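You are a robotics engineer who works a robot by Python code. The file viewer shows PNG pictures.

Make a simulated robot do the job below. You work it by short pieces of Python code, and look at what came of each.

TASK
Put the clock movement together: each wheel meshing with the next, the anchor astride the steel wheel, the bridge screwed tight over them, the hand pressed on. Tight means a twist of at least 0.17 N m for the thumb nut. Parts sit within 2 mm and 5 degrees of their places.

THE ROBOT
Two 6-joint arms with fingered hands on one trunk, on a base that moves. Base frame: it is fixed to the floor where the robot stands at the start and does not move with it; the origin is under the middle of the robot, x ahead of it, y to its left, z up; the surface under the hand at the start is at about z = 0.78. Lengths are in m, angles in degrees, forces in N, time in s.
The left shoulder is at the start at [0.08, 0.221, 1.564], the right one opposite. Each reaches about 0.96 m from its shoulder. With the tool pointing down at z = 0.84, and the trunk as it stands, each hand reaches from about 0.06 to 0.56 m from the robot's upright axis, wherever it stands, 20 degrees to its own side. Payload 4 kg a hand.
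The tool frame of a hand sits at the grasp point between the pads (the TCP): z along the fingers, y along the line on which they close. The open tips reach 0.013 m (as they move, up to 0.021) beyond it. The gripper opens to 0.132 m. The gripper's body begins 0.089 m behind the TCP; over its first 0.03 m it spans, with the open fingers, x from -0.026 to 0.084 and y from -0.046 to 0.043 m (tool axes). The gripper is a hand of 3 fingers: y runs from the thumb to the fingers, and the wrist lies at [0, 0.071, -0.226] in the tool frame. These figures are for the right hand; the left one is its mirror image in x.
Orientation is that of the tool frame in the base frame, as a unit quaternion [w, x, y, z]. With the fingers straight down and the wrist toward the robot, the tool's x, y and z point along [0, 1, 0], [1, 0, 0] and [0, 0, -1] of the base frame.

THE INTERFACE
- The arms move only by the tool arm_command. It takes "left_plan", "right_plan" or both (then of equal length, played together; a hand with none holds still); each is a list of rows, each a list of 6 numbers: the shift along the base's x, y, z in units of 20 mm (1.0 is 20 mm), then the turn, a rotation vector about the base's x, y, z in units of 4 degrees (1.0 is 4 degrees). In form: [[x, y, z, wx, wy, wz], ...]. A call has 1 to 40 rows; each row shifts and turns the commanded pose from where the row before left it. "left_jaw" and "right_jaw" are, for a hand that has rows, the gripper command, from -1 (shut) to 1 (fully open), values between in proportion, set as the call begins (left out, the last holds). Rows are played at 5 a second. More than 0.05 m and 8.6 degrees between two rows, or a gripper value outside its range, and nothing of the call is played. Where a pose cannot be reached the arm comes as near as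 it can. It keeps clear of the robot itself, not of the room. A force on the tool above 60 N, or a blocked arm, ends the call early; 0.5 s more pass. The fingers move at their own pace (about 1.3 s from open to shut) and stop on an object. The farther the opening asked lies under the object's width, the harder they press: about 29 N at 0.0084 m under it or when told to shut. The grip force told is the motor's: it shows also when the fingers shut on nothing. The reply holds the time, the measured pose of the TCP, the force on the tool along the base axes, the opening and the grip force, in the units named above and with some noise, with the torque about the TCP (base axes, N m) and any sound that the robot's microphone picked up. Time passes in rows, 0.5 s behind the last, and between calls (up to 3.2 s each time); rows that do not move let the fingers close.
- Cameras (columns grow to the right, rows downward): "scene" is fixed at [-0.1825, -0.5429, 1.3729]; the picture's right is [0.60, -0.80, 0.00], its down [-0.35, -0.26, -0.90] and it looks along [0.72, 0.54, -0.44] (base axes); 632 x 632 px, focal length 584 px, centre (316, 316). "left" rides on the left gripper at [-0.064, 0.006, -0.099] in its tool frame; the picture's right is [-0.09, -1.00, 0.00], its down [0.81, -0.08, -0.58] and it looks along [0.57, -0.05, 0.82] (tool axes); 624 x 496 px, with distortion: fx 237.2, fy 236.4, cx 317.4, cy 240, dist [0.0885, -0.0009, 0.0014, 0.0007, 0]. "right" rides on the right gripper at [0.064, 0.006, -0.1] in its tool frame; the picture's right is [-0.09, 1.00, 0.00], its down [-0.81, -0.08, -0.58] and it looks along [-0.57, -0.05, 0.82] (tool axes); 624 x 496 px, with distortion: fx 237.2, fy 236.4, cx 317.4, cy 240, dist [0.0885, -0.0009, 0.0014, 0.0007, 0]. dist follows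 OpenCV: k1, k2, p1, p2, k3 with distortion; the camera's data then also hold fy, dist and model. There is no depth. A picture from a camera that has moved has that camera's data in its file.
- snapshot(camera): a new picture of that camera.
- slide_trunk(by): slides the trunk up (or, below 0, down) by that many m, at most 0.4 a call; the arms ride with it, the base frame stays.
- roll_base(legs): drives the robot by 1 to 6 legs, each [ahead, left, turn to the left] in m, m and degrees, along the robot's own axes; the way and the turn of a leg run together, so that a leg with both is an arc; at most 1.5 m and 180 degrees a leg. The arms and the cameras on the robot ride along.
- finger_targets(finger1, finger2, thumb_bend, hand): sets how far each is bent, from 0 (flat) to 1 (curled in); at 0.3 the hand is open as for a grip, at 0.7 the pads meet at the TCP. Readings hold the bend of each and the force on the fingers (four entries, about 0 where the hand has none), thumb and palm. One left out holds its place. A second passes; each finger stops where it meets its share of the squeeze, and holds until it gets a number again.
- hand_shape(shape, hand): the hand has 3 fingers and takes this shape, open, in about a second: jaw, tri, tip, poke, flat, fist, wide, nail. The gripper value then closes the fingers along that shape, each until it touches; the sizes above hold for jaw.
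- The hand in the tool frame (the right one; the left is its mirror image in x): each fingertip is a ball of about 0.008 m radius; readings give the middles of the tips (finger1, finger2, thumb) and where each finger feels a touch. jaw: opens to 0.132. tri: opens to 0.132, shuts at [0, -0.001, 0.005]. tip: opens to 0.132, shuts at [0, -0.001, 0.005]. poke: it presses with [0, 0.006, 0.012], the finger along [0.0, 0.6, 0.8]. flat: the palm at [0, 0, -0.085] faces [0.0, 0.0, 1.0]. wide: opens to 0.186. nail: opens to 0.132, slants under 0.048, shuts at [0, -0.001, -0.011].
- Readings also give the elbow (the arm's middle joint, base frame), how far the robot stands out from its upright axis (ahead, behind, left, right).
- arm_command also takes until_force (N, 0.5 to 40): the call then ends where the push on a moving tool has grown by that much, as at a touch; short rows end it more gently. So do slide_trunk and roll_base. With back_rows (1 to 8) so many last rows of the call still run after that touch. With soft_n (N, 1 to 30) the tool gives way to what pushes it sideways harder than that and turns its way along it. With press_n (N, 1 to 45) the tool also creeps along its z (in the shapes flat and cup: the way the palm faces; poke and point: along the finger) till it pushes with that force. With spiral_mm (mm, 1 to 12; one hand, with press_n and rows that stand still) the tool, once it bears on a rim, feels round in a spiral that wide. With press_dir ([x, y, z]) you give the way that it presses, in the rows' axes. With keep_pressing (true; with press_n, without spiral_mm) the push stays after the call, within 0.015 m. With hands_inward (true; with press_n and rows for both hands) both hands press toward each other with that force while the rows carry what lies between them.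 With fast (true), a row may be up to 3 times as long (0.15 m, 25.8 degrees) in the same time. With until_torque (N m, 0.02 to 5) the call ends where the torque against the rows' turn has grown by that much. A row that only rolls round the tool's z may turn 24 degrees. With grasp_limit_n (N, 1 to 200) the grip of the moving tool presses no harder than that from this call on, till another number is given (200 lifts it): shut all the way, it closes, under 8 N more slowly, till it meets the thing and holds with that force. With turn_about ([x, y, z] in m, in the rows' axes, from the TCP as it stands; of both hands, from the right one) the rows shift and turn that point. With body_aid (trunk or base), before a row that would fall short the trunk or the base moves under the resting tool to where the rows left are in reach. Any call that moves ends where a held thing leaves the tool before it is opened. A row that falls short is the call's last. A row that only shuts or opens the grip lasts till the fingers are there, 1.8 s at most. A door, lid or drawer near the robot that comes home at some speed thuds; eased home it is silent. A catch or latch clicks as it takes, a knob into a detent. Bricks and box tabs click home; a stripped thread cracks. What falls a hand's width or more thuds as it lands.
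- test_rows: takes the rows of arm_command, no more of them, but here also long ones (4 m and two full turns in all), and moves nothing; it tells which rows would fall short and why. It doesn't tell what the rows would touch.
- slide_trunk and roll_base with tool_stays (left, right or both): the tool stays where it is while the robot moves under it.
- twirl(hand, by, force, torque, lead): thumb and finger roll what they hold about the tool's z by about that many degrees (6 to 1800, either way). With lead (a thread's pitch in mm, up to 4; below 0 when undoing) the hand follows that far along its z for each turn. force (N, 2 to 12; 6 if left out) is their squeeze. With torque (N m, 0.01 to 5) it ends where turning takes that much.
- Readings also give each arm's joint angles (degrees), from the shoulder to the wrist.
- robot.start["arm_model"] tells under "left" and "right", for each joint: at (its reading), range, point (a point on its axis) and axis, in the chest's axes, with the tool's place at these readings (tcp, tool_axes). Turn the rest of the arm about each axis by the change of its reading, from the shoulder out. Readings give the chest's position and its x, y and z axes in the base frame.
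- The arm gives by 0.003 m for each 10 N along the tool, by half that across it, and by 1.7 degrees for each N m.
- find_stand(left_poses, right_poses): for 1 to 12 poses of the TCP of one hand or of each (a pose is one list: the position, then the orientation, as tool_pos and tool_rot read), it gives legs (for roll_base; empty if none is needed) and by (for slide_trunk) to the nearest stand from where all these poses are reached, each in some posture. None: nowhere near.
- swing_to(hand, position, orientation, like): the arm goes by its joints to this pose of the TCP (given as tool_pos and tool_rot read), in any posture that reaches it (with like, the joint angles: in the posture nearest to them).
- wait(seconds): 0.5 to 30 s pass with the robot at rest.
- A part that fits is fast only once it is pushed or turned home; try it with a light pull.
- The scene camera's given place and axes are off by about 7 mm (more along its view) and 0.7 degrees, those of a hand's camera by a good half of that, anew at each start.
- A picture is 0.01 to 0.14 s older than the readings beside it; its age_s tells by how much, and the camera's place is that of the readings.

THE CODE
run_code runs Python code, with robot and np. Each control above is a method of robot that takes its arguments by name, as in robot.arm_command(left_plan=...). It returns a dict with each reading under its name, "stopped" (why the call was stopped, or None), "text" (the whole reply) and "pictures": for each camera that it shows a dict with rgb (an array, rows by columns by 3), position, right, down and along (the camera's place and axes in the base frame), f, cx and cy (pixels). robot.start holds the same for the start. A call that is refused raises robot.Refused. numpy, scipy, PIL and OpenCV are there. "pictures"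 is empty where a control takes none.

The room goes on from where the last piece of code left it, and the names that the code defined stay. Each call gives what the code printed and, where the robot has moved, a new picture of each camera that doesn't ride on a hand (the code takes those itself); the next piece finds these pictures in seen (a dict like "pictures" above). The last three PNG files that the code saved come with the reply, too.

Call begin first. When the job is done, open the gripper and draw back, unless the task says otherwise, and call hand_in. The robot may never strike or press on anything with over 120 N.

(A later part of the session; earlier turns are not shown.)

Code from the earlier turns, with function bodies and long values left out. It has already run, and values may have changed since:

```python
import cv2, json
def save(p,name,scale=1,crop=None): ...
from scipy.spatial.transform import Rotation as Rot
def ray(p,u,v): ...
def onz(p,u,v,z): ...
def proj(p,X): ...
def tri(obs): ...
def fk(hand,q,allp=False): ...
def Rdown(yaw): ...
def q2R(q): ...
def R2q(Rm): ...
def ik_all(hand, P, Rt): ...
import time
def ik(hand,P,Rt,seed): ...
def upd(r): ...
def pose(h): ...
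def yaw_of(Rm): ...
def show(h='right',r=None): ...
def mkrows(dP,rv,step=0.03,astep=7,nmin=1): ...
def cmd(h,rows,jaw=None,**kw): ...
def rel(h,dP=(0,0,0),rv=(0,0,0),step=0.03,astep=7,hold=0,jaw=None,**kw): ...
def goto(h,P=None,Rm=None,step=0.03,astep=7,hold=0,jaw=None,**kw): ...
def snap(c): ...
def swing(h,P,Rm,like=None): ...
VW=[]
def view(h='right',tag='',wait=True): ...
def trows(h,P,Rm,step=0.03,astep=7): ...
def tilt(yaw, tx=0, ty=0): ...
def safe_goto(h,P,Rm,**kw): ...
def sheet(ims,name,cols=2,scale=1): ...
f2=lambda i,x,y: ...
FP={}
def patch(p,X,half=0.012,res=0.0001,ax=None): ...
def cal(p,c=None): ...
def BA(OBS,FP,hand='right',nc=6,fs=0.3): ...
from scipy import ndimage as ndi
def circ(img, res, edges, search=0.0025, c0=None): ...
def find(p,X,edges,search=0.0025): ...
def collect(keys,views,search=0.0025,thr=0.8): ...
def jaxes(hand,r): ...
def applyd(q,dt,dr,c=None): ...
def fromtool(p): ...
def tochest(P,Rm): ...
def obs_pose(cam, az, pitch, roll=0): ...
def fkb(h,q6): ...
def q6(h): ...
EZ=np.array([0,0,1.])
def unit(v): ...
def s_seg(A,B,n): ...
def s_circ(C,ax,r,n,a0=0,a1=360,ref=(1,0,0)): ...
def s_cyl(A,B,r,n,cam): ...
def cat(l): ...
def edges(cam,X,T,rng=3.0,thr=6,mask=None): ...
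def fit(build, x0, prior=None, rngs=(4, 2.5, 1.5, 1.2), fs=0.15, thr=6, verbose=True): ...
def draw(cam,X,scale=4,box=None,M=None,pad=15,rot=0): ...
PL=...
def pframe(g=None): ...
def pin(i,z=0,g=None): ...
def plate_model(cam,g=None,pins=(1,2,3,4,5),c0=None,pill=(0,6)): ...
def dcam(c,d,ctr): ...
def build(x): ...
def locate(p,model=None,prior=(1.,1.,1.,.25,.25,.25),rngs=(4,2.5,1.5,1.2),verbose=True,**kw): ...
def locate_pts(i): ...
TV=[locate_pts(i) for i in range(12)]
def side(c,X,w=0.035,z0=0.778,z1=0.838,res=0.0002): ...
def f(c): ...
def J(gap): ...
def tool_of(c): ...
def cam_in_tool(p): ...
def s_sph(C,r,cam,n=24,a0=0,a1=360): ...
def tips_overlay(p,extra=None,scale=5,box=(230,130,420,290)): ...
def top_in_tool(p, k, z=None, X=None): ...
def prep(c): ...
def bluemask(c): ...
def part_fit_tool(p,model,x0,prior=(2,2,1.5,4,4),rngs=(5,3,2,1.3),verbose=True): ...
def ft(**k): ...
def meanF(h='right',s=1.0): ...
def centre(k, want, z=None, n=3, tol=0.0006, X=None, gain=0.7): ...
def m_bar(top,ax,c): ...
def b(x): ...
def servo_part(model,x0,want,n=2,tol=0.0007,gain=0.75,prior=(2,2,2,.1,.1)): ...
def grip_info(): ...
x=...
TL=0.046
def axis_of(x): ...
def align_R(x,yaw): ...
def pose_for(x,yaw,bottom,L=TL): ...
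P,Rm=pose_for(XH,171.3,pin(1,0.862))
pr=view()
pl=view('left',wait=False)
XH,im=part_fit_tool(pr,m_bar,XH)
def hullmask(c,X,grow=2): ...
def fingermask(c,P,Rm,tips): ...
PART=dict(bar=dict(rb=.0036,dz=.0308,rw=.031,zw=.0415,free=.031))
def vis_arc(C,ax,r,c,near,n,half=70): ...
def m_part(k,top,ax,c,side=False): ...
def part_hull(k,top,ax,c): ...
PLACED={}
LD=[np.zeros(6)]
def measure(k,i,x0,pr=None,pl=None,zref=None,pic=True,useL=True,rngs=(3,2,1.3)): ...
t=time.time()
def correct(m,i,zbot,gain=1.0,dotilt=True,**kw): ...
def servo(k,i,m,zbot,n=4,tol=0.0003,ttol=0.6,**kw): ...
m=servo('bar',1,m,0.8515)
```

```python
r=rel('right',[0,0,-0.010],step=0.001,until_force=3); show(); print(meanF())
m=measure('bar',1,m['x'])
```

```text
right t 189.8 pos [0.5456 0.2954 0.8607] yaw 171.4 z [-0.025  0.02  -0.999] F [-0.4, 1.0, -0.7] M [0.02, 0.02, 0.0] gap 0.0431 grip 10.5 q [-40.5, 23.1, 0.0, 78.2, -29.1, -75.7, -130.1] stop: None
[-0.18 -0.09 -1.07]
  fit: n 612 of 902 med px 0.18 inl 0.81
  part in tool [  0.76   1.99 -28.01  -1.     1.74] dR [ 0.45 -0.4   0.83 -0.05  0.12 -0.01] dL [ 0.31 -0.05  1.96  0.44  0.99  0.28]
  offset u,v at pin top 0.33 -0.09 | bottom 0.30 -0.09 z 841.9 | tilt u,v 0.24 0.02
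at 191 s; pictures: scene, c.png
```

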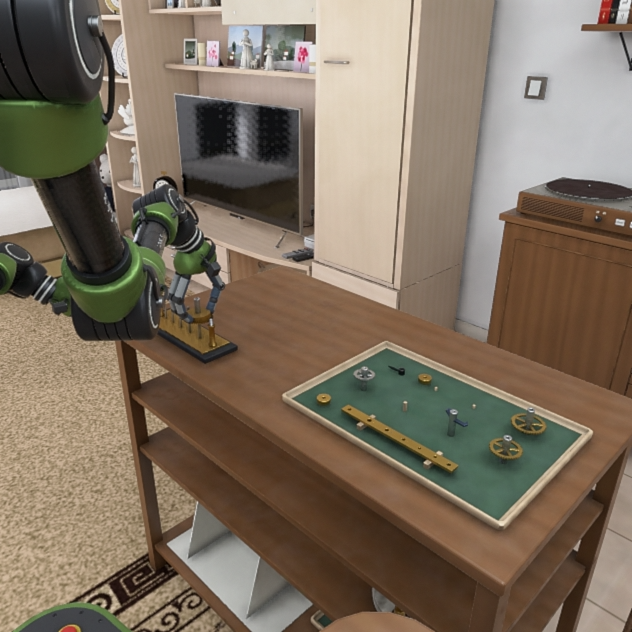

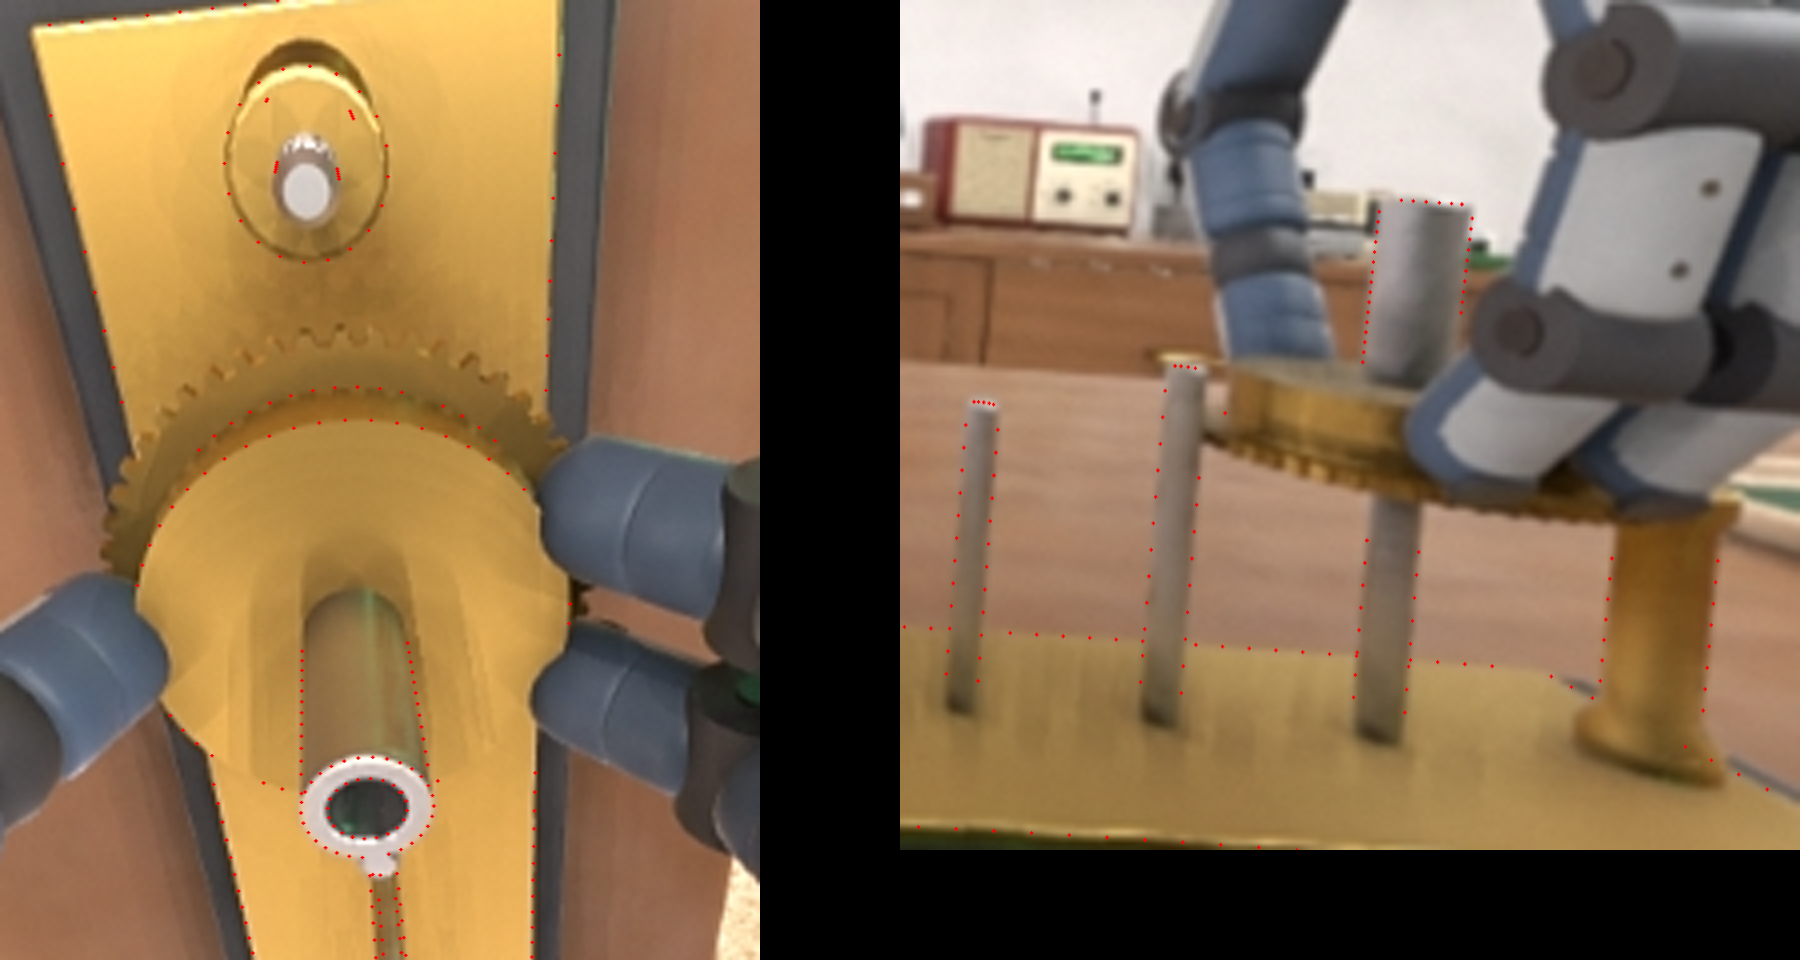

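```python
r=rel('right',[0,0,-0.025],step=0.002,until_force=3); show(); print(meanF())
if not r['stopped']:
    r=rel('right',[0,0,-0.0225],step=0.001,until_force=3); show(); print(meanF())
m=measure('bar',1,m['x'])
```

```text
right t 194.3 pos [0.5456 0.2965 0.8354] yaw 171.4 z [-0.025  0.02  -0.999] F [-0.4, 1.8, 0.0] M [0.03, 0.03, 0.01] gap 0.0433 grip 10.3 q [-40.5, 22.8, 0.0, 74.6, -29.6, -72.2, -128.1] stop: None
[-0.08  1.81 -0.41]
right t 200.4 pos [0.5449 0.2977 0.8169] yaw 171.4 z [-0.025  0.02  -0.999] F [1.5, -0.2, -0.9] M [0.02, -0.05, 0.02] gap 0.0417 grip 6.0 q [-40.6, 22.8, 0.0, 71.4, -30.3, -69.5, -126.3] stop: stopped in row 23 (right hand): the force on the tool changed by as much as was asked; the commanded pose now lies on the row's line, as far along as the tool got
[ 0.31  0.09 -0.75]
  fit: n 580 of 902 med px 0.21 inl 0.76
  part in tool [  1.05   1.62 -26.97  -0.91   1.29] dR [ 0.49 -1.06  0.47 -0.06  0.09  0.1 ] dL [1.15 0.05 1.5  0.33 1.05 0.09]
  offset u,v at pin top -0.34 -0.08 | bottom -0.41 0.20 z 797.3 | tilt u,v 0.09 -0.35
at 202 s; pictures: scene, c.png
```

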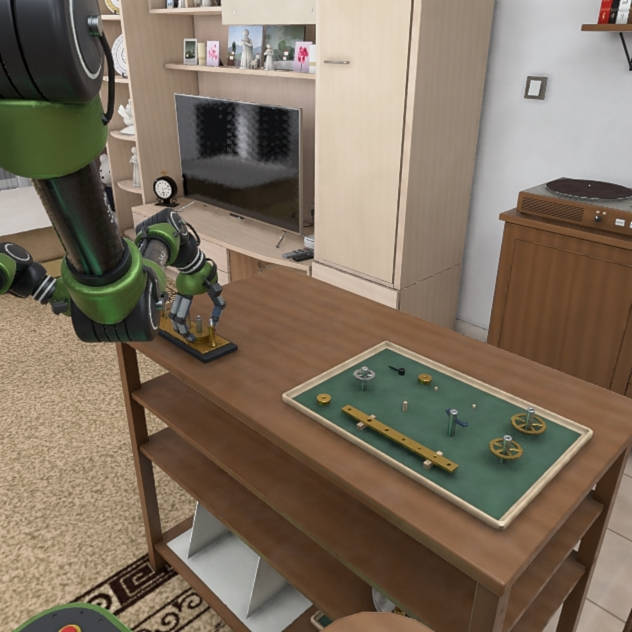

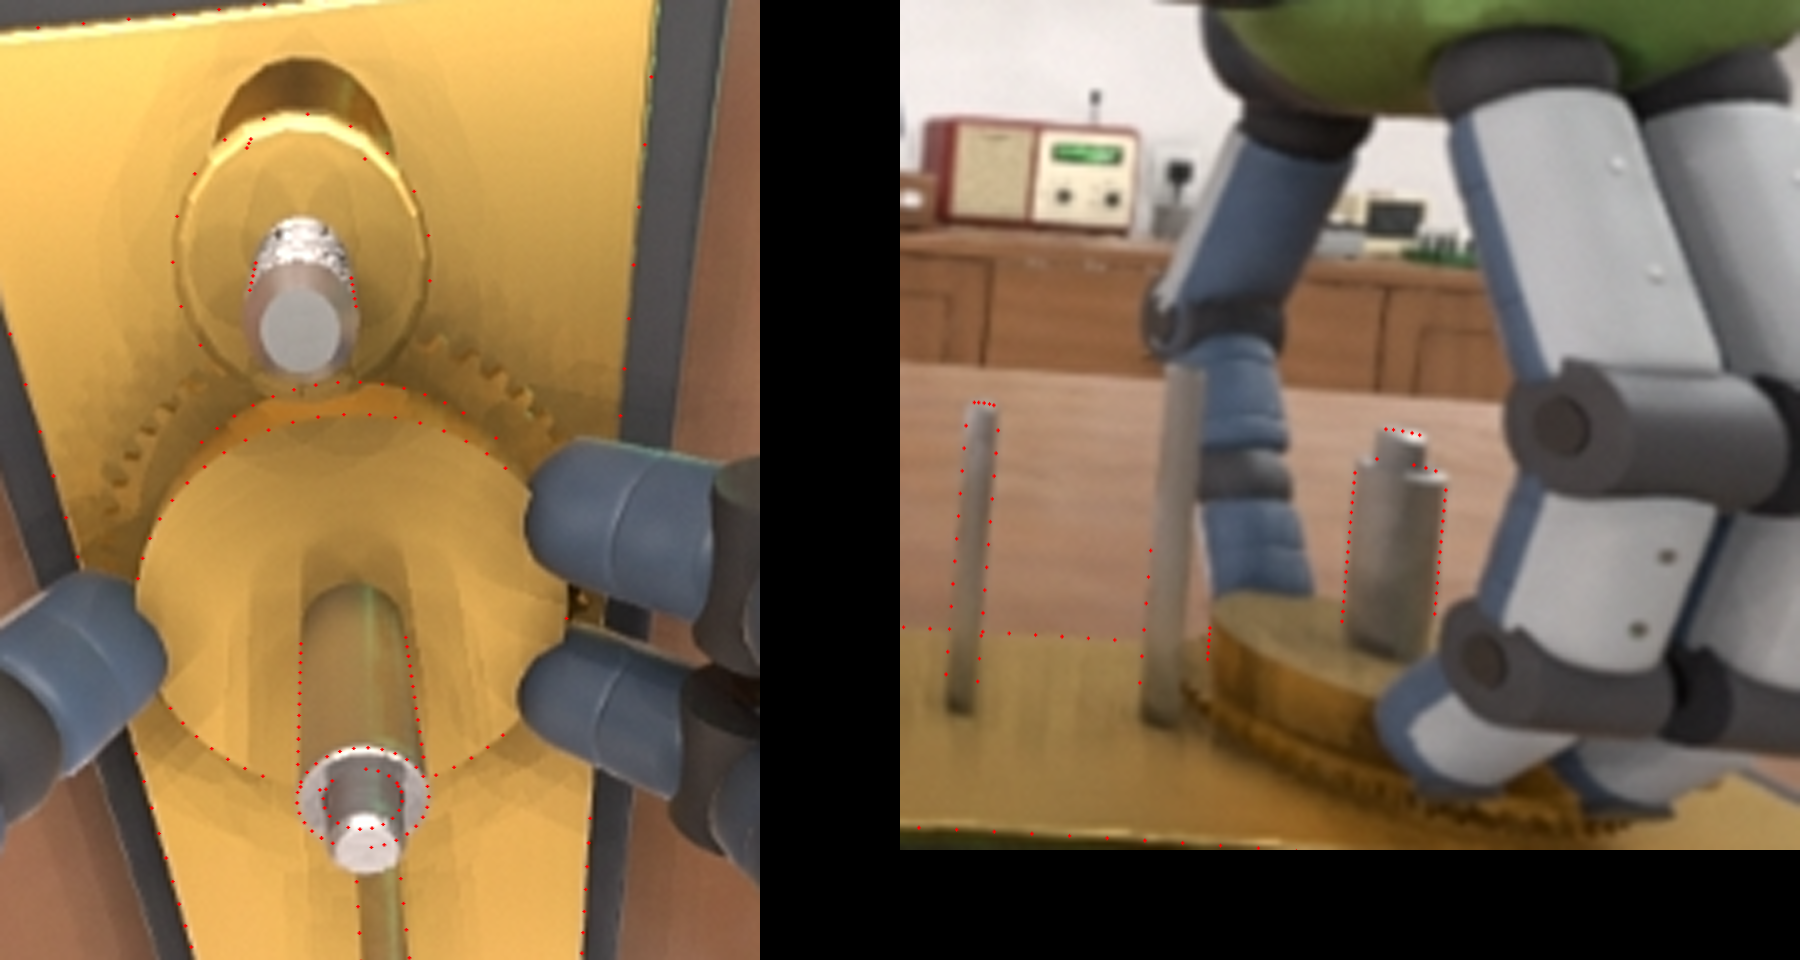

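```python
rel('right',jaw=J(0.066),hold=3); grip_info()
rel('right',[0,0,0.075],step=0.012); PLACED['bar']=1
def look_plate(pic=True):
    pr=view(); pl=view('left',wait=False); out=[]
    for p in (pr,pl):
        c=prep(cal(p)); m=bluemask(c)
        for kk,j in PLACED.items(): m|=part_hull(kk,pin(j,0.797+TL),EZ,c)
        c['mask']=m; X,T=plate_model(c); x0=LD[0] if p is pl else np.zeros(6)
        x,sd,M=fit(lambda x:[(dcam(c,x,c['P']),X,T)],x0,(1,1,1,.2,.2,.2)); q=dcam(c,x,c['P']); out.append(q)
        print(p['hand'],x.round(2),'apparent plate shift',(proj(c,pin(3,.82))-proj(q,pin(3,.82))).round(2))
    return out
qr,ql=look_plate()
print(np.abs(pl['rgb'].astype(int)-VW[-1]['rgb']).mean())
sheet([np.rot90(VW[15]['rgb'],-1)[320:490,200:],np.rot90(VW[-1]['rgb'],-1)[320:490,200:]],'c.png',1,4)
```

```text
gap 0.065 grip 0.1 forces [0.0, 0.0, 0.0, 0.1, 0.1, 0.0] touch None tips [[0.0117, 0.0402, 0.0051], [-0.012, 0.0411, 0.0051], [-0.0002, -0.0416, 0.0034]] F [0.16, 0.37, 0.16] None
  fit: n 297 of 349 med px 0.14 inl 0.88
right [-0.66 -1.32 -0.65  0.12  0.13 -0.13] apparent plate shift [ 0.39 -1.56]
  fit: n 223 of 349 med px 0.22 inl 0.79
left [ 0.92 -0.65  0.91  0.44  0.88  0.01] apparent plate shift [ 0.96 -0.1 ]
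8.465121613937137
at 206 s; pictures: scene, c.png
```

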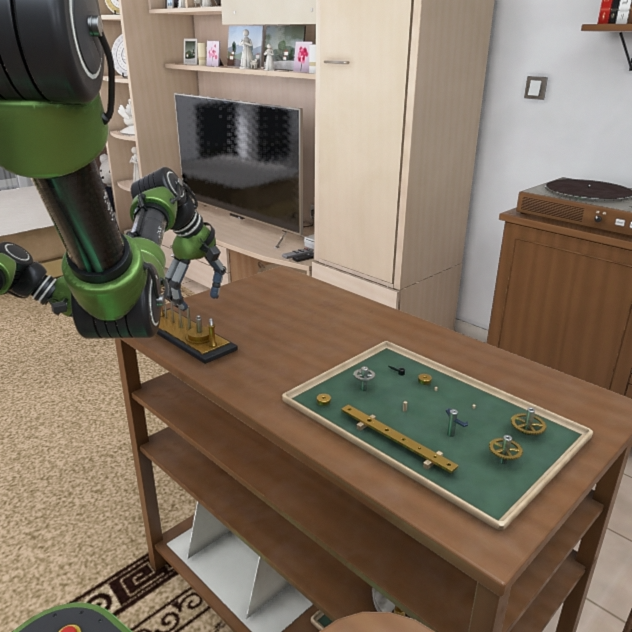

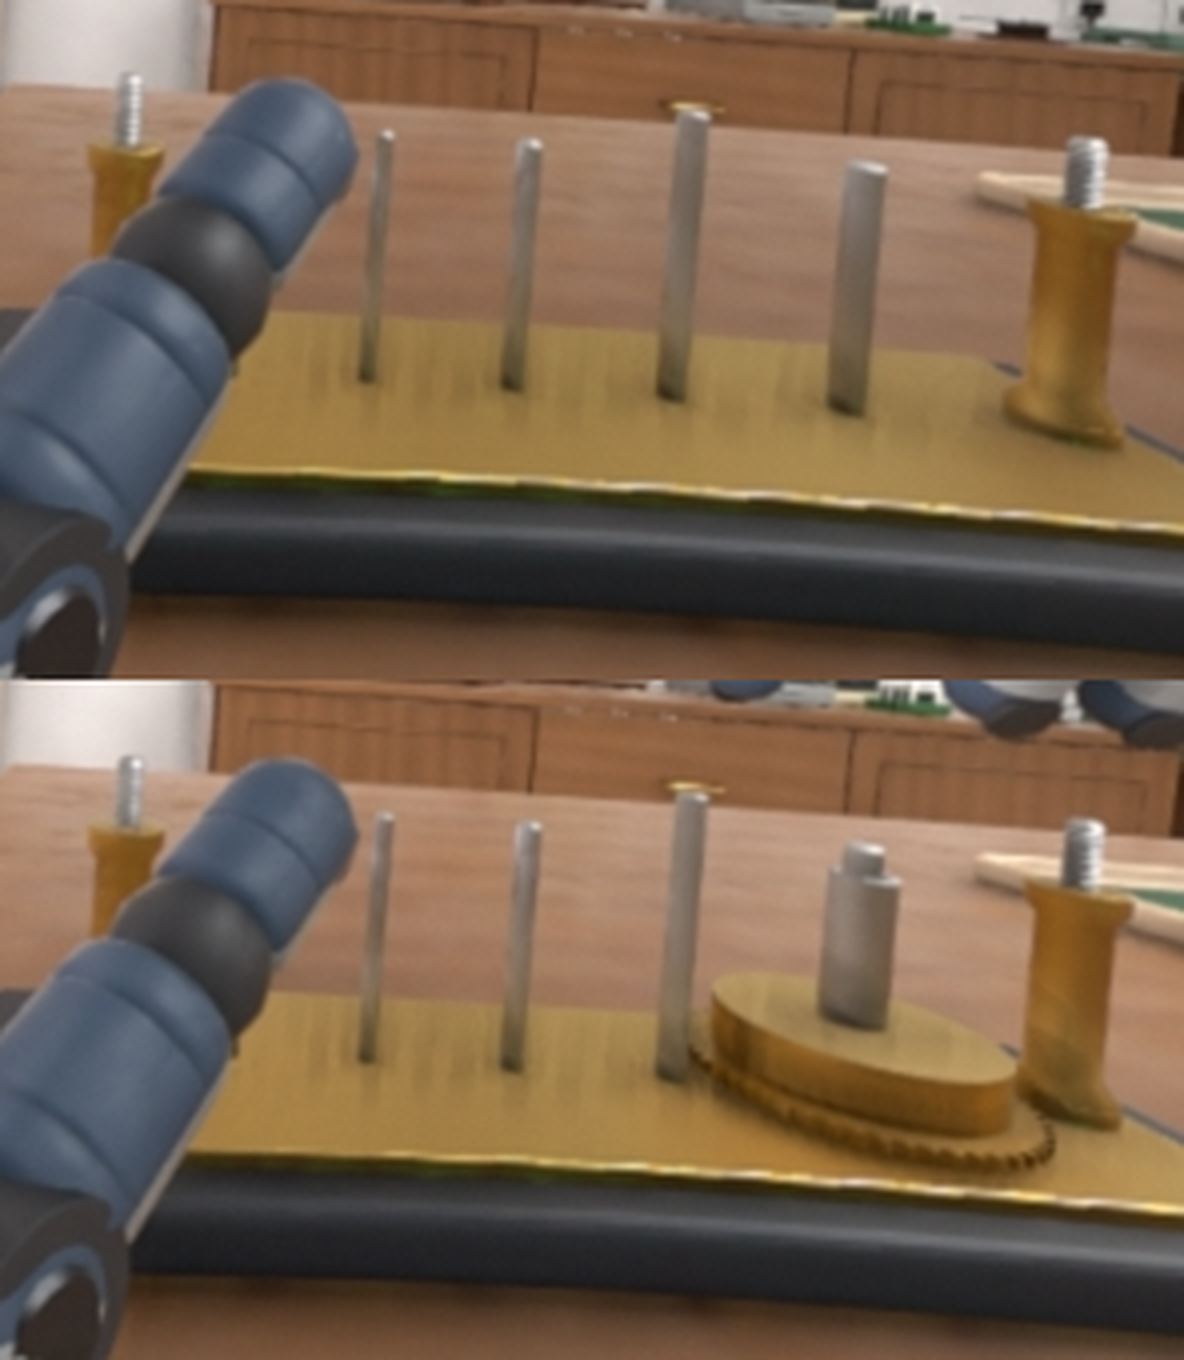

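```python
for k,z0,r0,vs_ in (('w2',803,22,(3,4,5,10)),('w3',809,19,(2,3,4,5,6,7)),('esc',815,14,(0,1,2,8,9,10,11))):
    C=FP[k]*[1,1,0]
    def b(x):
        out=[]
        for i in vs_:
            c=TV[i]; out.append((c,*vis_arc(C+EZ*x[0]*1e-3,EZ,x[1]*1e-3,c,True,50,95)))
        return out
    x,sd,M=fit(b,[z0,r0],prior=[2,2],rngs=(2.5,1.5,1.2)); print(k,x,sd)
    PART[k]=dict(zw=0.83-x[0]*1e-3,ri=x[1]*1e-3,free=0.83-x[0]*1e-3)
def gridpatch(c,X,half=0.034,res=0.00015,radii=(0.02,0.025,0.0275)):
    im=patch(c,X,half,res).copy(); n=im.shape[0]//2
    for r_ in radii:
        for a in np.radians(np.arange(0,360,6)): cv2.circle(im,(int(n+r_/res*np.cos(a)),int(n+r_/res*np.sin(a))),1,(255,0,0),-1)
    return im
sheet([gridpatch(TV[i],FP[k]*[1,1,0]+EZ*(0.83-PART[k]['zw']),radii=(PART[k]['ri'],r_)) for k,i,r_ in (('w2',4,.0275),('w2',5,.0275),('w3',4,.025),('w3',6,.025),('esc',11,.02),('esc',1,.02))]+[gridpatch(TV[i],FP['anc']*[1,1,0]+EZ*0.815,radii=(.01,.02,.03)) for i in (4,5,6)],'c.png',3)
print('wall',onz(TV[4],258,283,0.784),onz(TV[4],150,0,0.784),onz(TV[4],250,296,0.795))
for yaw in (81,100,115): print(yaw,ik_all('right',*tochest([0.652,-0.363,0.805],Rdown(yaw)))[:1],ik_all('right',*tochest([0.652,-0.363,0.9],Rdown(yaw)))[:1])
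```

```text
fit: n 199 of 200 med px 0.16 inl 0.86
w2 [803.8856  21.6669] [0.1052 0.0692]
  fit: n 285 of 300 med px 0.13 inl 0.92
w3 [810.7936  18.709 ] [0.0604 0.0291]
  fit: n 323 of 350 med px 0.11 inl 0.95
esc [817.5199  13.8743] [0.0836 0.0265]
wall [ 0.7022 -0.4379  0.784 ] [ 0.4631 -0.4026  0.784 ] [ 0.7103 -0.4491  0.795 ]
81 [] [array([  23.4235,   45.6647,   47.0488,  -39.6814,  -82.682 , -102.7692])]
100 [array([  24.4297,   45.1529,   31.8295,  -39.553 ,  -58.1351, -108.7026])] [array([  24.3056,   40.5946,   56.3135,  -34.2526,  -74.2172, -121.6337])]
115 [array([  25.6027,   40.3295,   40.8172,  -31.9145,  -52.3362, -127.4916])] [array([  25.4763,   37.7538,   61.3726,  -26.8854,  -68.1074, -137.5038])]
at 206 s; pictures: c.png
```

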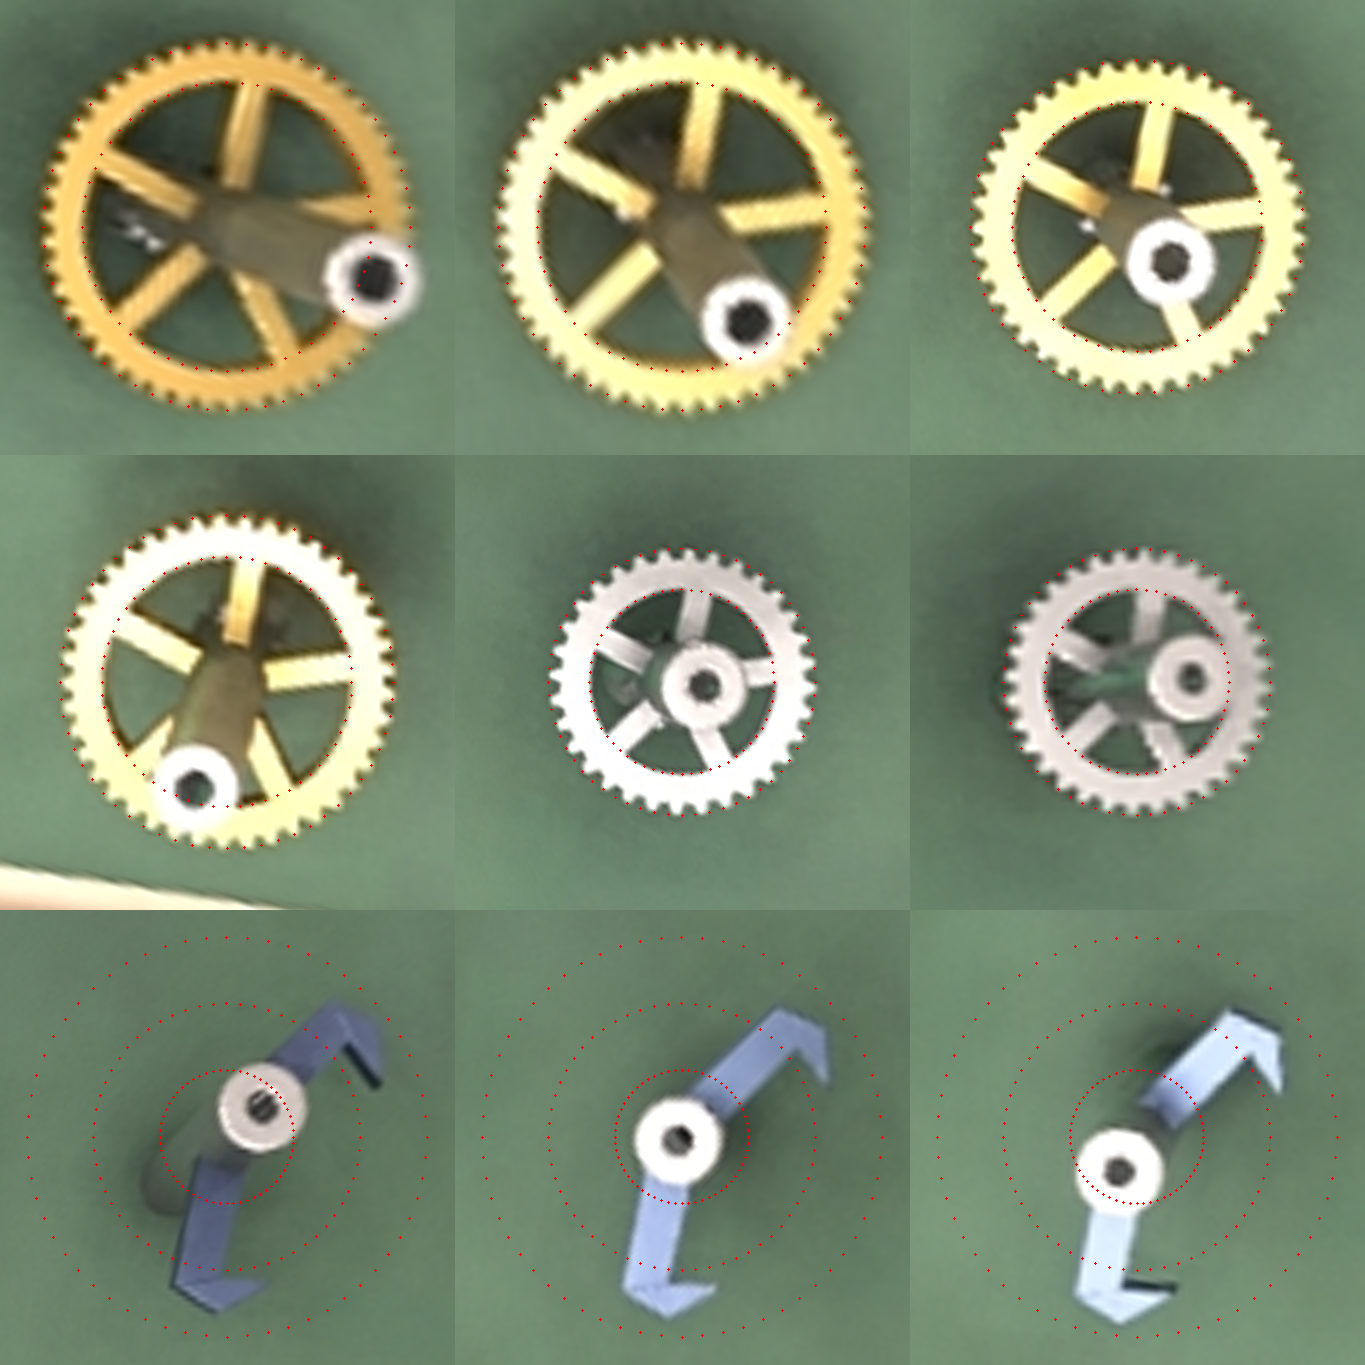

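```python
PART['w2'].update(rb=.003,rw=.028,slow=(.031,.038)); PART['w3'].update(rb=.0025,rw=.025,slow=(.034,.045)); PART['esc'].update(rb=.002,rw=.020,slow=(.027,.045))
_m_part=m_part
def m_part(k,top,ax,c,side=False):
    g=PART[k]; l=[]
    if not side:
        l+=[s_circ(top,ax,0.006,30),s_circ(top,ax,g['rb'],20),s_cyl(top-ax*0.004,top-ax*(g['free']-0.003),0.006,12,c)]
        if k=='bar': l+=[s_circ(top-ax*g['dz'],ax,0.025,60),vis_arc(top-ax*g['zw'],ax,0.025,c,True,16,45)]
        if 'ri' in g: l+=[vis_arc(top-ax*g['zw'],ax,g['ri'],c,True,60,100)]
        if g.get('low'): l+=[s_cyl(top-ax*g['low'][0],top-ax*g['low'][1],0.006,10,c)]
        return cat(l)
    return _m_part(k,top,ax,c,side)
def mod(k): return lambda top,ax,c: m_part(k,top,ax,c)
def approach(k,yaw,gap,want):
    P,Rm=pose('right')
    goto('right',FP[k]+[0,0,0.022],Rdown(yaw),jaw=J(gap),step=0.02); p=view(); W,T,D,inl=top_in_tool(p,k); print(W,T,D,inl)
    P,Rm=pose('right'); mid=np.array([want[0],want[1],want[2]+0.008]); rel('right',Rm@(T-mid),step=0.008,until_force=3); show()
    return servo_part(mod(k),np.r_[mid*1e3,0,0],want,n=3,tol=0.0006)
safe_goto('right',[0.60,0.05,0.91],Rdown(135),step=0.035)
safe_goto('right',[0.645,-0.34,0.89],Rdown(115),step=0.035)
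x,im=approach('w2',115,0.068,[0.001,0.0012,-0.0235]); save(im,'c.png')
```

```text
[ 0.6537 -0.3632  0.8301] [-0.0013 -0.0004  0.0235] [ 6.352 12.037] 0.9479166666666666
right t 215.4 pos [ 0.6544 -0.3646  0.814 ] yaw 115.0 z [-0.     0.002 -1.   ] F [0.8, 0.1, 0.0] M [0.01, 0.01, 0.01] gap 0.0678 grip 0.0 q [25.6, 38.7, 0.0, 46.3, -30.4, -55.4, -129.9] stop: None
  fit: n 130 of 134 med px 0.11 inl 0.93
  top in tool [  0.51   1.4  -16.63] tilt [-0.02  0.04] sd [0.09 0.03 0.14 0.14 0.1 ]
   P [ 0.6544 -0.3647  0.8139] world top [ 0.6534 -0.3637  0.8305]
  fit: n 130 of 134 med px 0.13 inl 0.92
  top in tool [  1.18   1.11 -24.07] tilt [-0.    0.04] sd [0.08 0.04 0.11 0.14 0.1 ]
   P [ 0.6553 -0.363   0.807 ] world top [ 0.6538 -0.3625  0.8311]
at 217 s; pictures: scene, c.png
```

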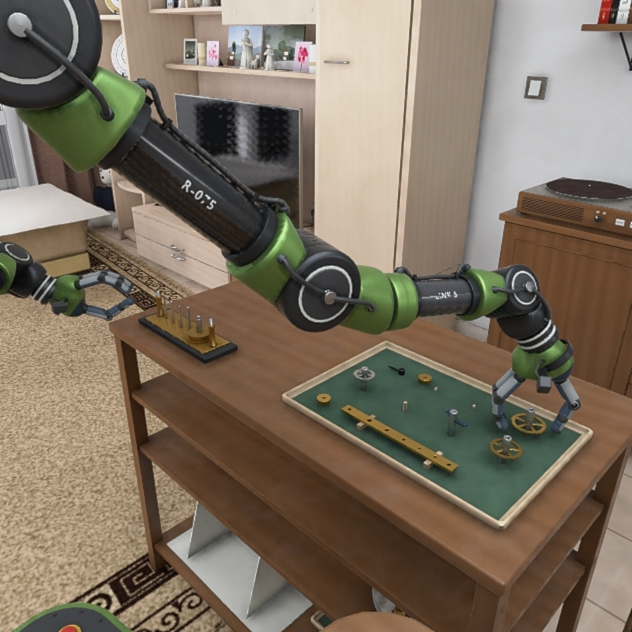

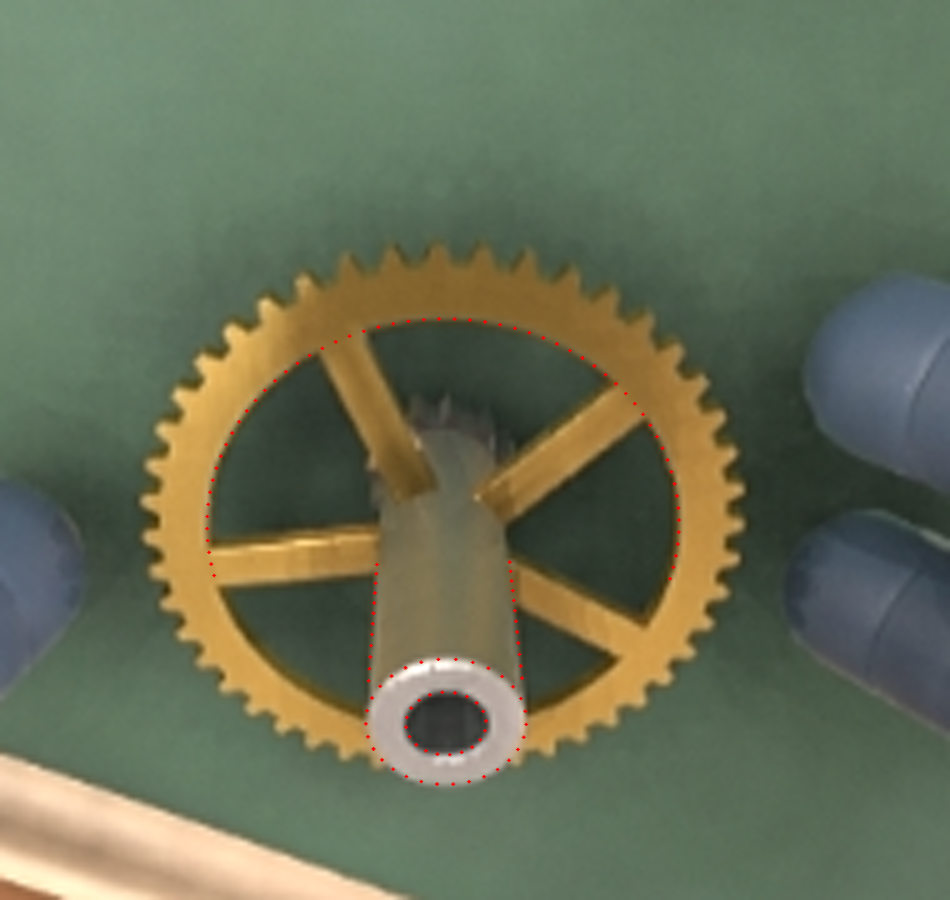

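```python
def refit(k,x,p=None,**kw):
    p=p or view(); best=None
    c=prep(cam_in_tool(p)); c['mask']=fingermask(c,np.zeros(3),np.eye(3),p['r']['right_fingertips'])&~np.zeros(1,bool) if k=='anc' else bluemask(c)
    def b(x): return [(c,*m_part(k,np.array(x[:3])*1e-3,axis_of(x),c))]
    for d in ([0,0,0,0,0],[0,1.5,0,0,3],[0,-1.5,0,0,-3],[1.5,0,0,3,0],[-1.5,0,0,-3,0],[0,1.5,0,0,0],[0,-1.5,0,0,0],[0,0,2,0,0],[0,0,-2,0,0]):
        y,sd,M=fit(b,np.array(x)+d,(3,3,3,6,6),(5,3,2,1.3),verbose=False)
        u,n,ok=M[0]; e=np.abs(((proj(c,b(y)[0][1])-u)*n).sum(1)); s=((e<0.35)&ok).sum()
        if best is None or s>best[0]: best=(s,y,ok.sum(),len(ok))
        if s>0.8*len(ok): break
    print('  refit',best[1].round(2),'inliers',best[0],'of',best[2],best[3])
    return best[1],draw(c,b(best[1])[0][1],4,(230,110,420,290))
rel('right',jaw=J(0.046),hold=6,grasp_limit_n=8); grip_info()
x,im0=refit('w2',x); print(meanF()); save(im0,'c.png')
```

```text
gap 0.0479 grip 5.9 forces [2.8, 2.9, 0.0, 0.1, 5.4, 0.1] touch [[0.0087, 0.0259, 0.0045], [-0.0094, 0.0261, 0.0041], [0.0003, -0.0255, 0.0037]] tips [[0.0117, 0.0313, 0.0048], [-0.0119, 0.0319, 0.0053], [-0.0004, -0.032, 0.0043]] F [-0.03, -0.11, 0.15] None
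  refit [  1.16   1.55 -24.58  -0.11   0.13] inliers 120 of 132 134
[-0.06 -0.06  0.04]
at 221 s; pictures: scene, c.png
```

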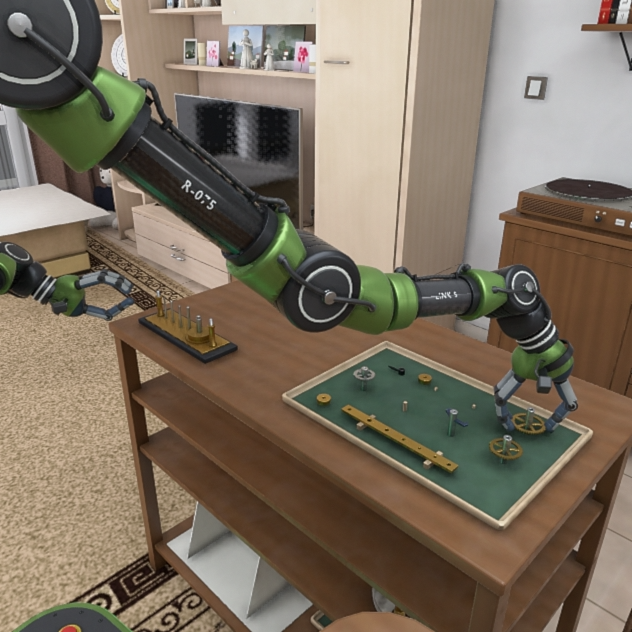

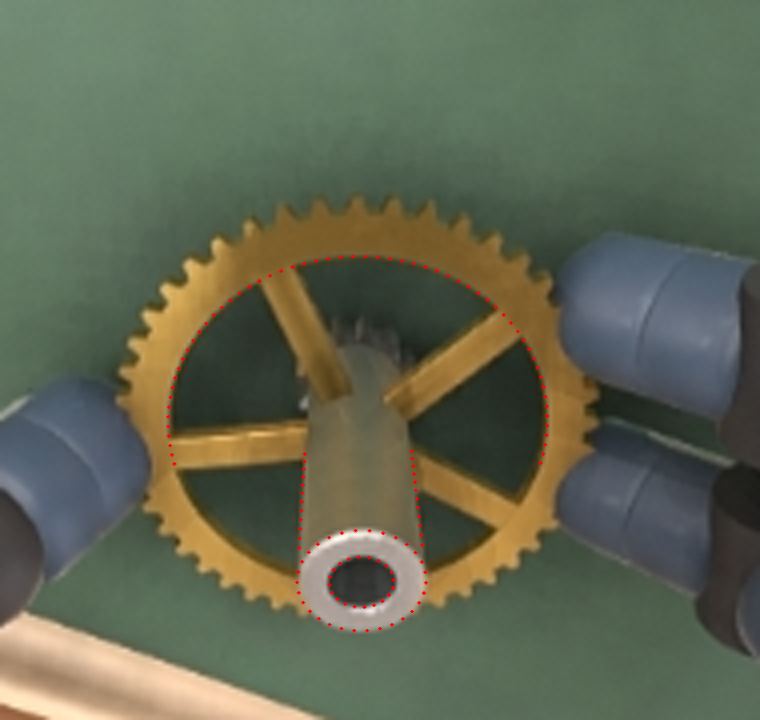

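```python
r=rel('right',[0,0,0.024],step=0.002,until_force=3); show(); print(meanF(s=2)); grip_info()
x,im=refit('w2',x); save(im,'d.png')
if not r['stopped'] and abs(x[2]+24.5)<1.5:
    rel('right',[0,0,0.08],step=0.015)
    safe_goto('right',[0.60,0.05,0.92],Rdown(140),step=0.025)
    P,Rm=pose_for(x,171.3,pin(2,0.895)); safe_goto('right',P,Rm,step=0.025)
    P,Rm=pose_for(x,171.3,pin(2,0.868)); safe_goto('right',P,Rm,step=0.008,until_force=3); show(); grip_info()
    x,im=refit('w2',x); m=measure('w2',2,x)
```

```text
right t 224.3 pos [ 0.6558 -0.3634  0.8308] yaw 115.0 z [-0.     0.002 -1.   ] F [0.0, -0.7, 0.2] M [-0.01, 0.02, -0.01] gap 0.0479 grip 6.6 q [25.6, 38.1, 0.0, 50.1, -29.4, -58.2, -131.7] stop: None
[ 0.01 -0.1  -0.29]
  gap 0.0479 grip 5.7 forces [2.7, 2.8, 0.1, 0.0, 5.3, 0.1] touch [[0.0089, 0.0259, 0.0041], [-0.009, 0.0252, 0.0041], [0.0001, -0.0244, 0.0038]] tips [[0.0117, 0.0313, 0.0048], [-0.0119, 0.0319, 0.0053], [-0.0004, -0.032, 0.0043]] F [0.01, -0.1, -0.29] None
  refit [  1.24   1.58 -24.7   -0.05   0.24] inliers 112 of 132 134
right t 238.1 pos [0.5498 0.3339 0.8876] yaw 171.4 z [-0.003  0.    -1.   ] F [0.4, -0.5, -0.6] M [0.0, -0.02, -0.02] gap 0.0479 grip 6.2 q [-43.9, 28.4, 0.0, 74.2, -32.0, -78.0, -127.9] stop: None
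  gap 0.0479 grip 6.2 forces [2.7, 2.8, 0.0, 0.0, 5.1, 0.0] touch [[0.0092, 0.0255, 0.004], [-0.0094, 0.0262, 0.0038], [0.0, -0.0247, 0.0046]] tips [[0.0117, 0.0313, 0.0048], [-0.0119, 0.0319, 0.0053], [-0.0004, -0.032, 0.0043]] F None None
  refit [  0.85   1.48 -24.3   -0.61   0.24] inliers 109 of 131 134
  fit: n 511 of 900 med px 0.19 inl 0.80
  part in tool [  0.69   1.45 -24.09  -0.88   0.17] dR [ 1.04 -0.32 -0.41 -0.12  0.06  0.06] dL [ 1.23 -0.64  1.02  0.44  1.01 -0.03]
  offset u,v at pin top 1.92 0.11 | bottom 1.92 0.11 z 865.8 | tilt u,v 0.97 0.06
at 239 s; pictures: scene, d.png, c.png
```

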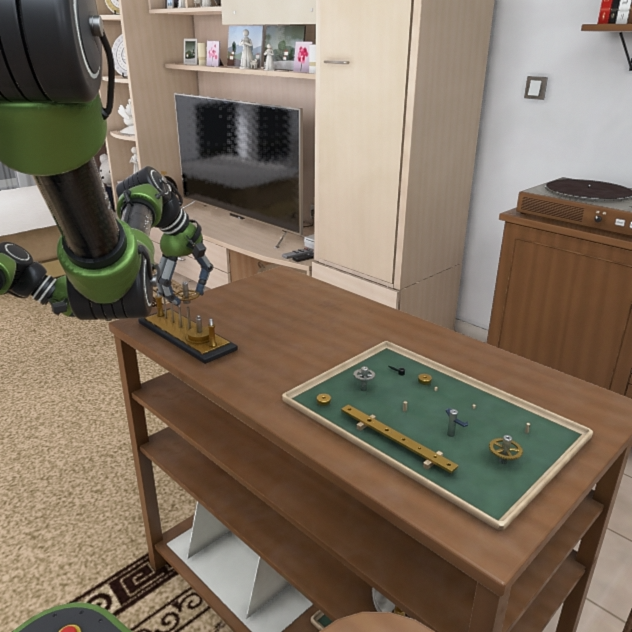

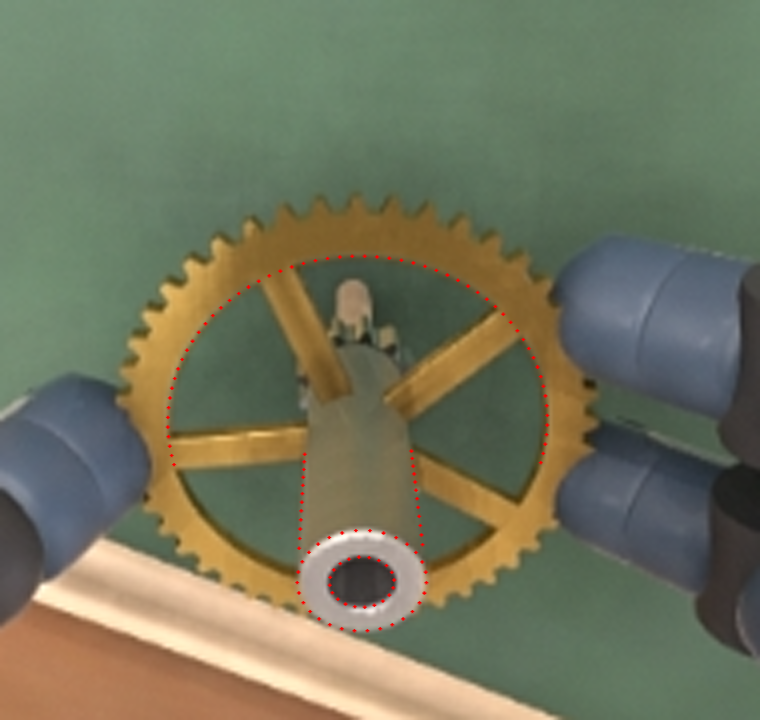

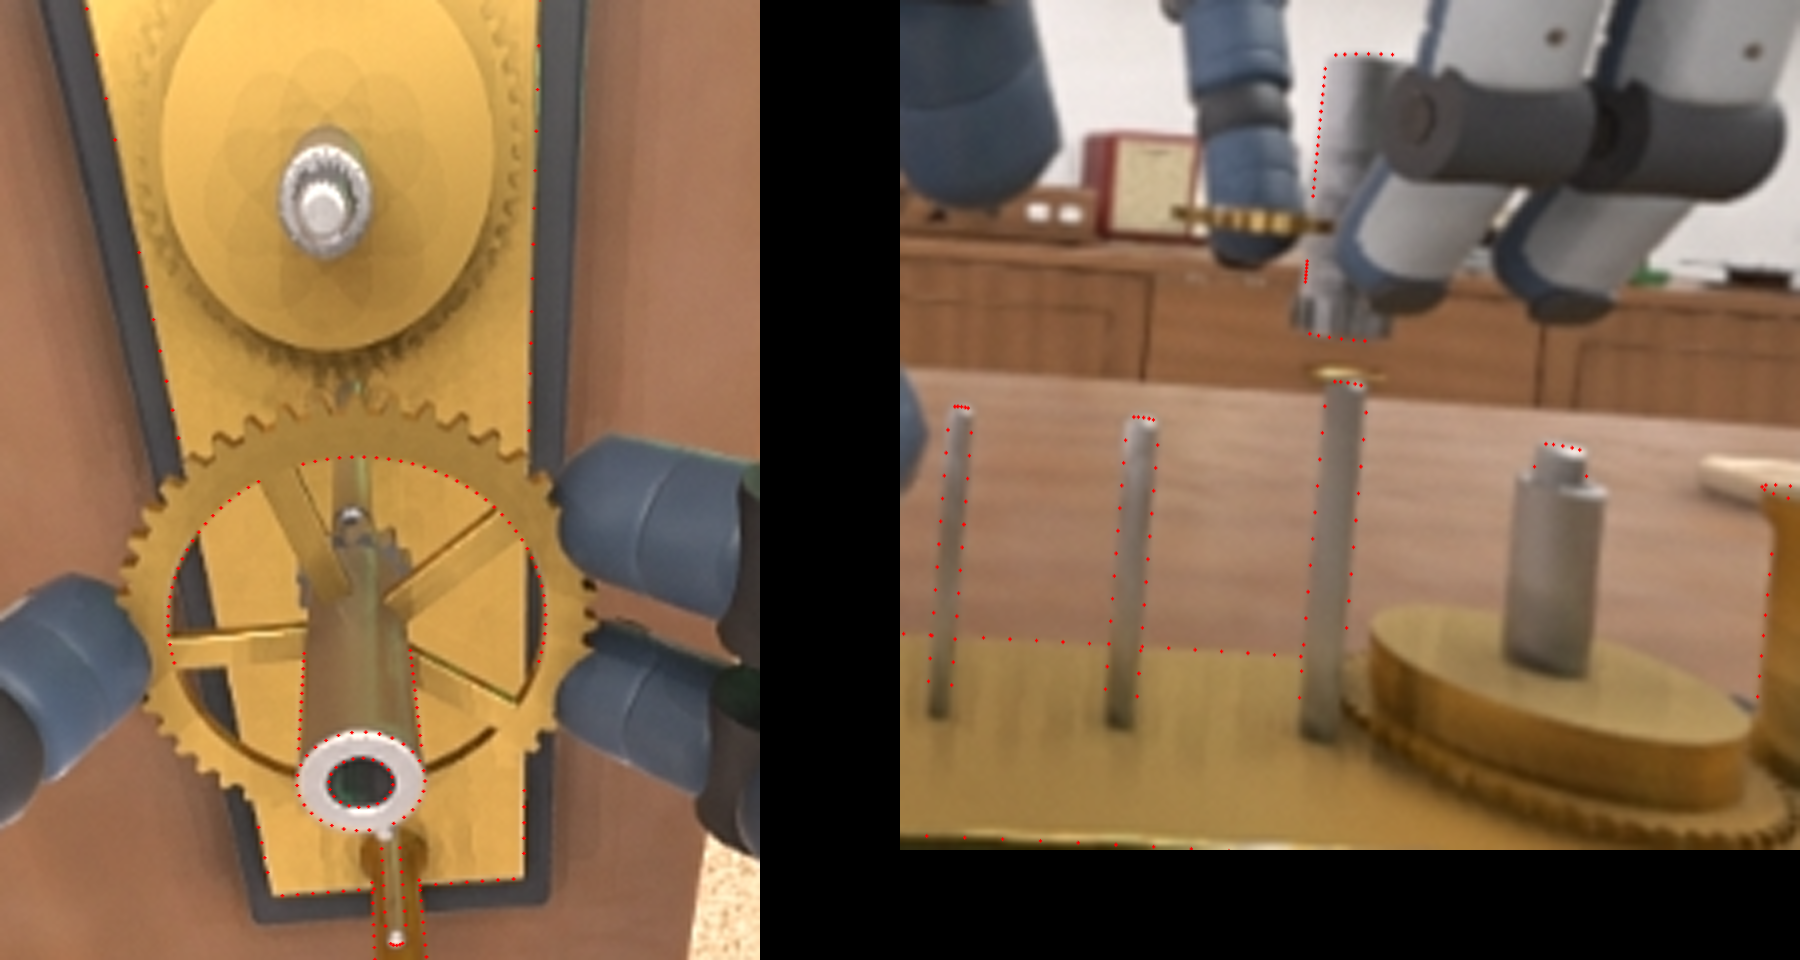

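```python
def correct(m,i,zbot,gain=1.0,dotilt=True,**kw):
    ax=m['ax']; v=np.cross(ax,EZ)*(gain if dotilt else 0); Rr=Rot.from_rotvec(v).as_matrix()
    P,Rm=tool_of(m['qr']); b2=P+Rr@(m['bot']-P); want=pin(i,zbot); d=want-b2
    d0=want-m['bot']; d[:2]-=(1-gain)*d0[:2]
    return rel('right',d,np.degrees(v),step=0.004,astep=1.5,**kw)
m=servo('w2',2,m,0.8600,n=4,tol=0.00035,ttol=1.3)
if np.linalg.norm(m['e'][:2])<0.0006:
    r=rel('right',[0,0,-0.010],step=0.001,until_force=2); show(); print(meanF()); m=measure('w2',2,m['x'])
```

```text
fit: n 526 of 900 med px 0.20 inl 0.79
  part in tool [  0.77   1.47 -24.16  -0.74   0.24] dR [ 2.12  0.74 -0.19  0.06  0.    0.06] dL [ 0.82 -0.6   1.13  0.45  0.95  0.04]
  offset u,v at pin top -0.77 -0.25 | bottom -0.77 -0.25 z 859.3 | tilt u,v -0.03 -0.02
  fit: n 524 of 900 med px 0.20 inl 0.80
  part in tool [  0.75   1.46 -24.17  -0.78   0.24] dR [ 0.38  1.11  0.89 -0.05  0.11  0.06] dL [ 0.8  -0.63  1.09  0.46  0.93  0.05]
  offset u,v at pin top -0.19 0.05 | bottom -0.19 0.05 z 860.7 | tilt u,v 0.10 0.02
right t 243.7 pos [0.5511 0.3321 0.8734] yaw 171.2 z [ 0.001  0.014 -1.   ] F [0.8, 0.2, -0.3] M [0.02, 0.0, 0.03] gap 0.0479 grip 6.1 q [-43.5, 27.4, 0.0, 73.3, -31.7, -75.8, -126.8] stop: None
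[ 0.5  -0.11 -0.22]
  fit: n 521 of 900 med px 0.20 inl 0.80
  part in tool [  1.15   2.22 -23.9   -0.26   1.68] dR [ 0.87  0.74  0.46 -0.02  0.07 -0.09] dL [ 0.69 -0.65  1.12  0.47  0.94  0.08]
  offset u,v at pin top -0.21 0.34 | bottom -0.16 0.17 z 850.9 | tilt u,v -0.41 1.48
at 245 s; pictures: scene, c.png
```

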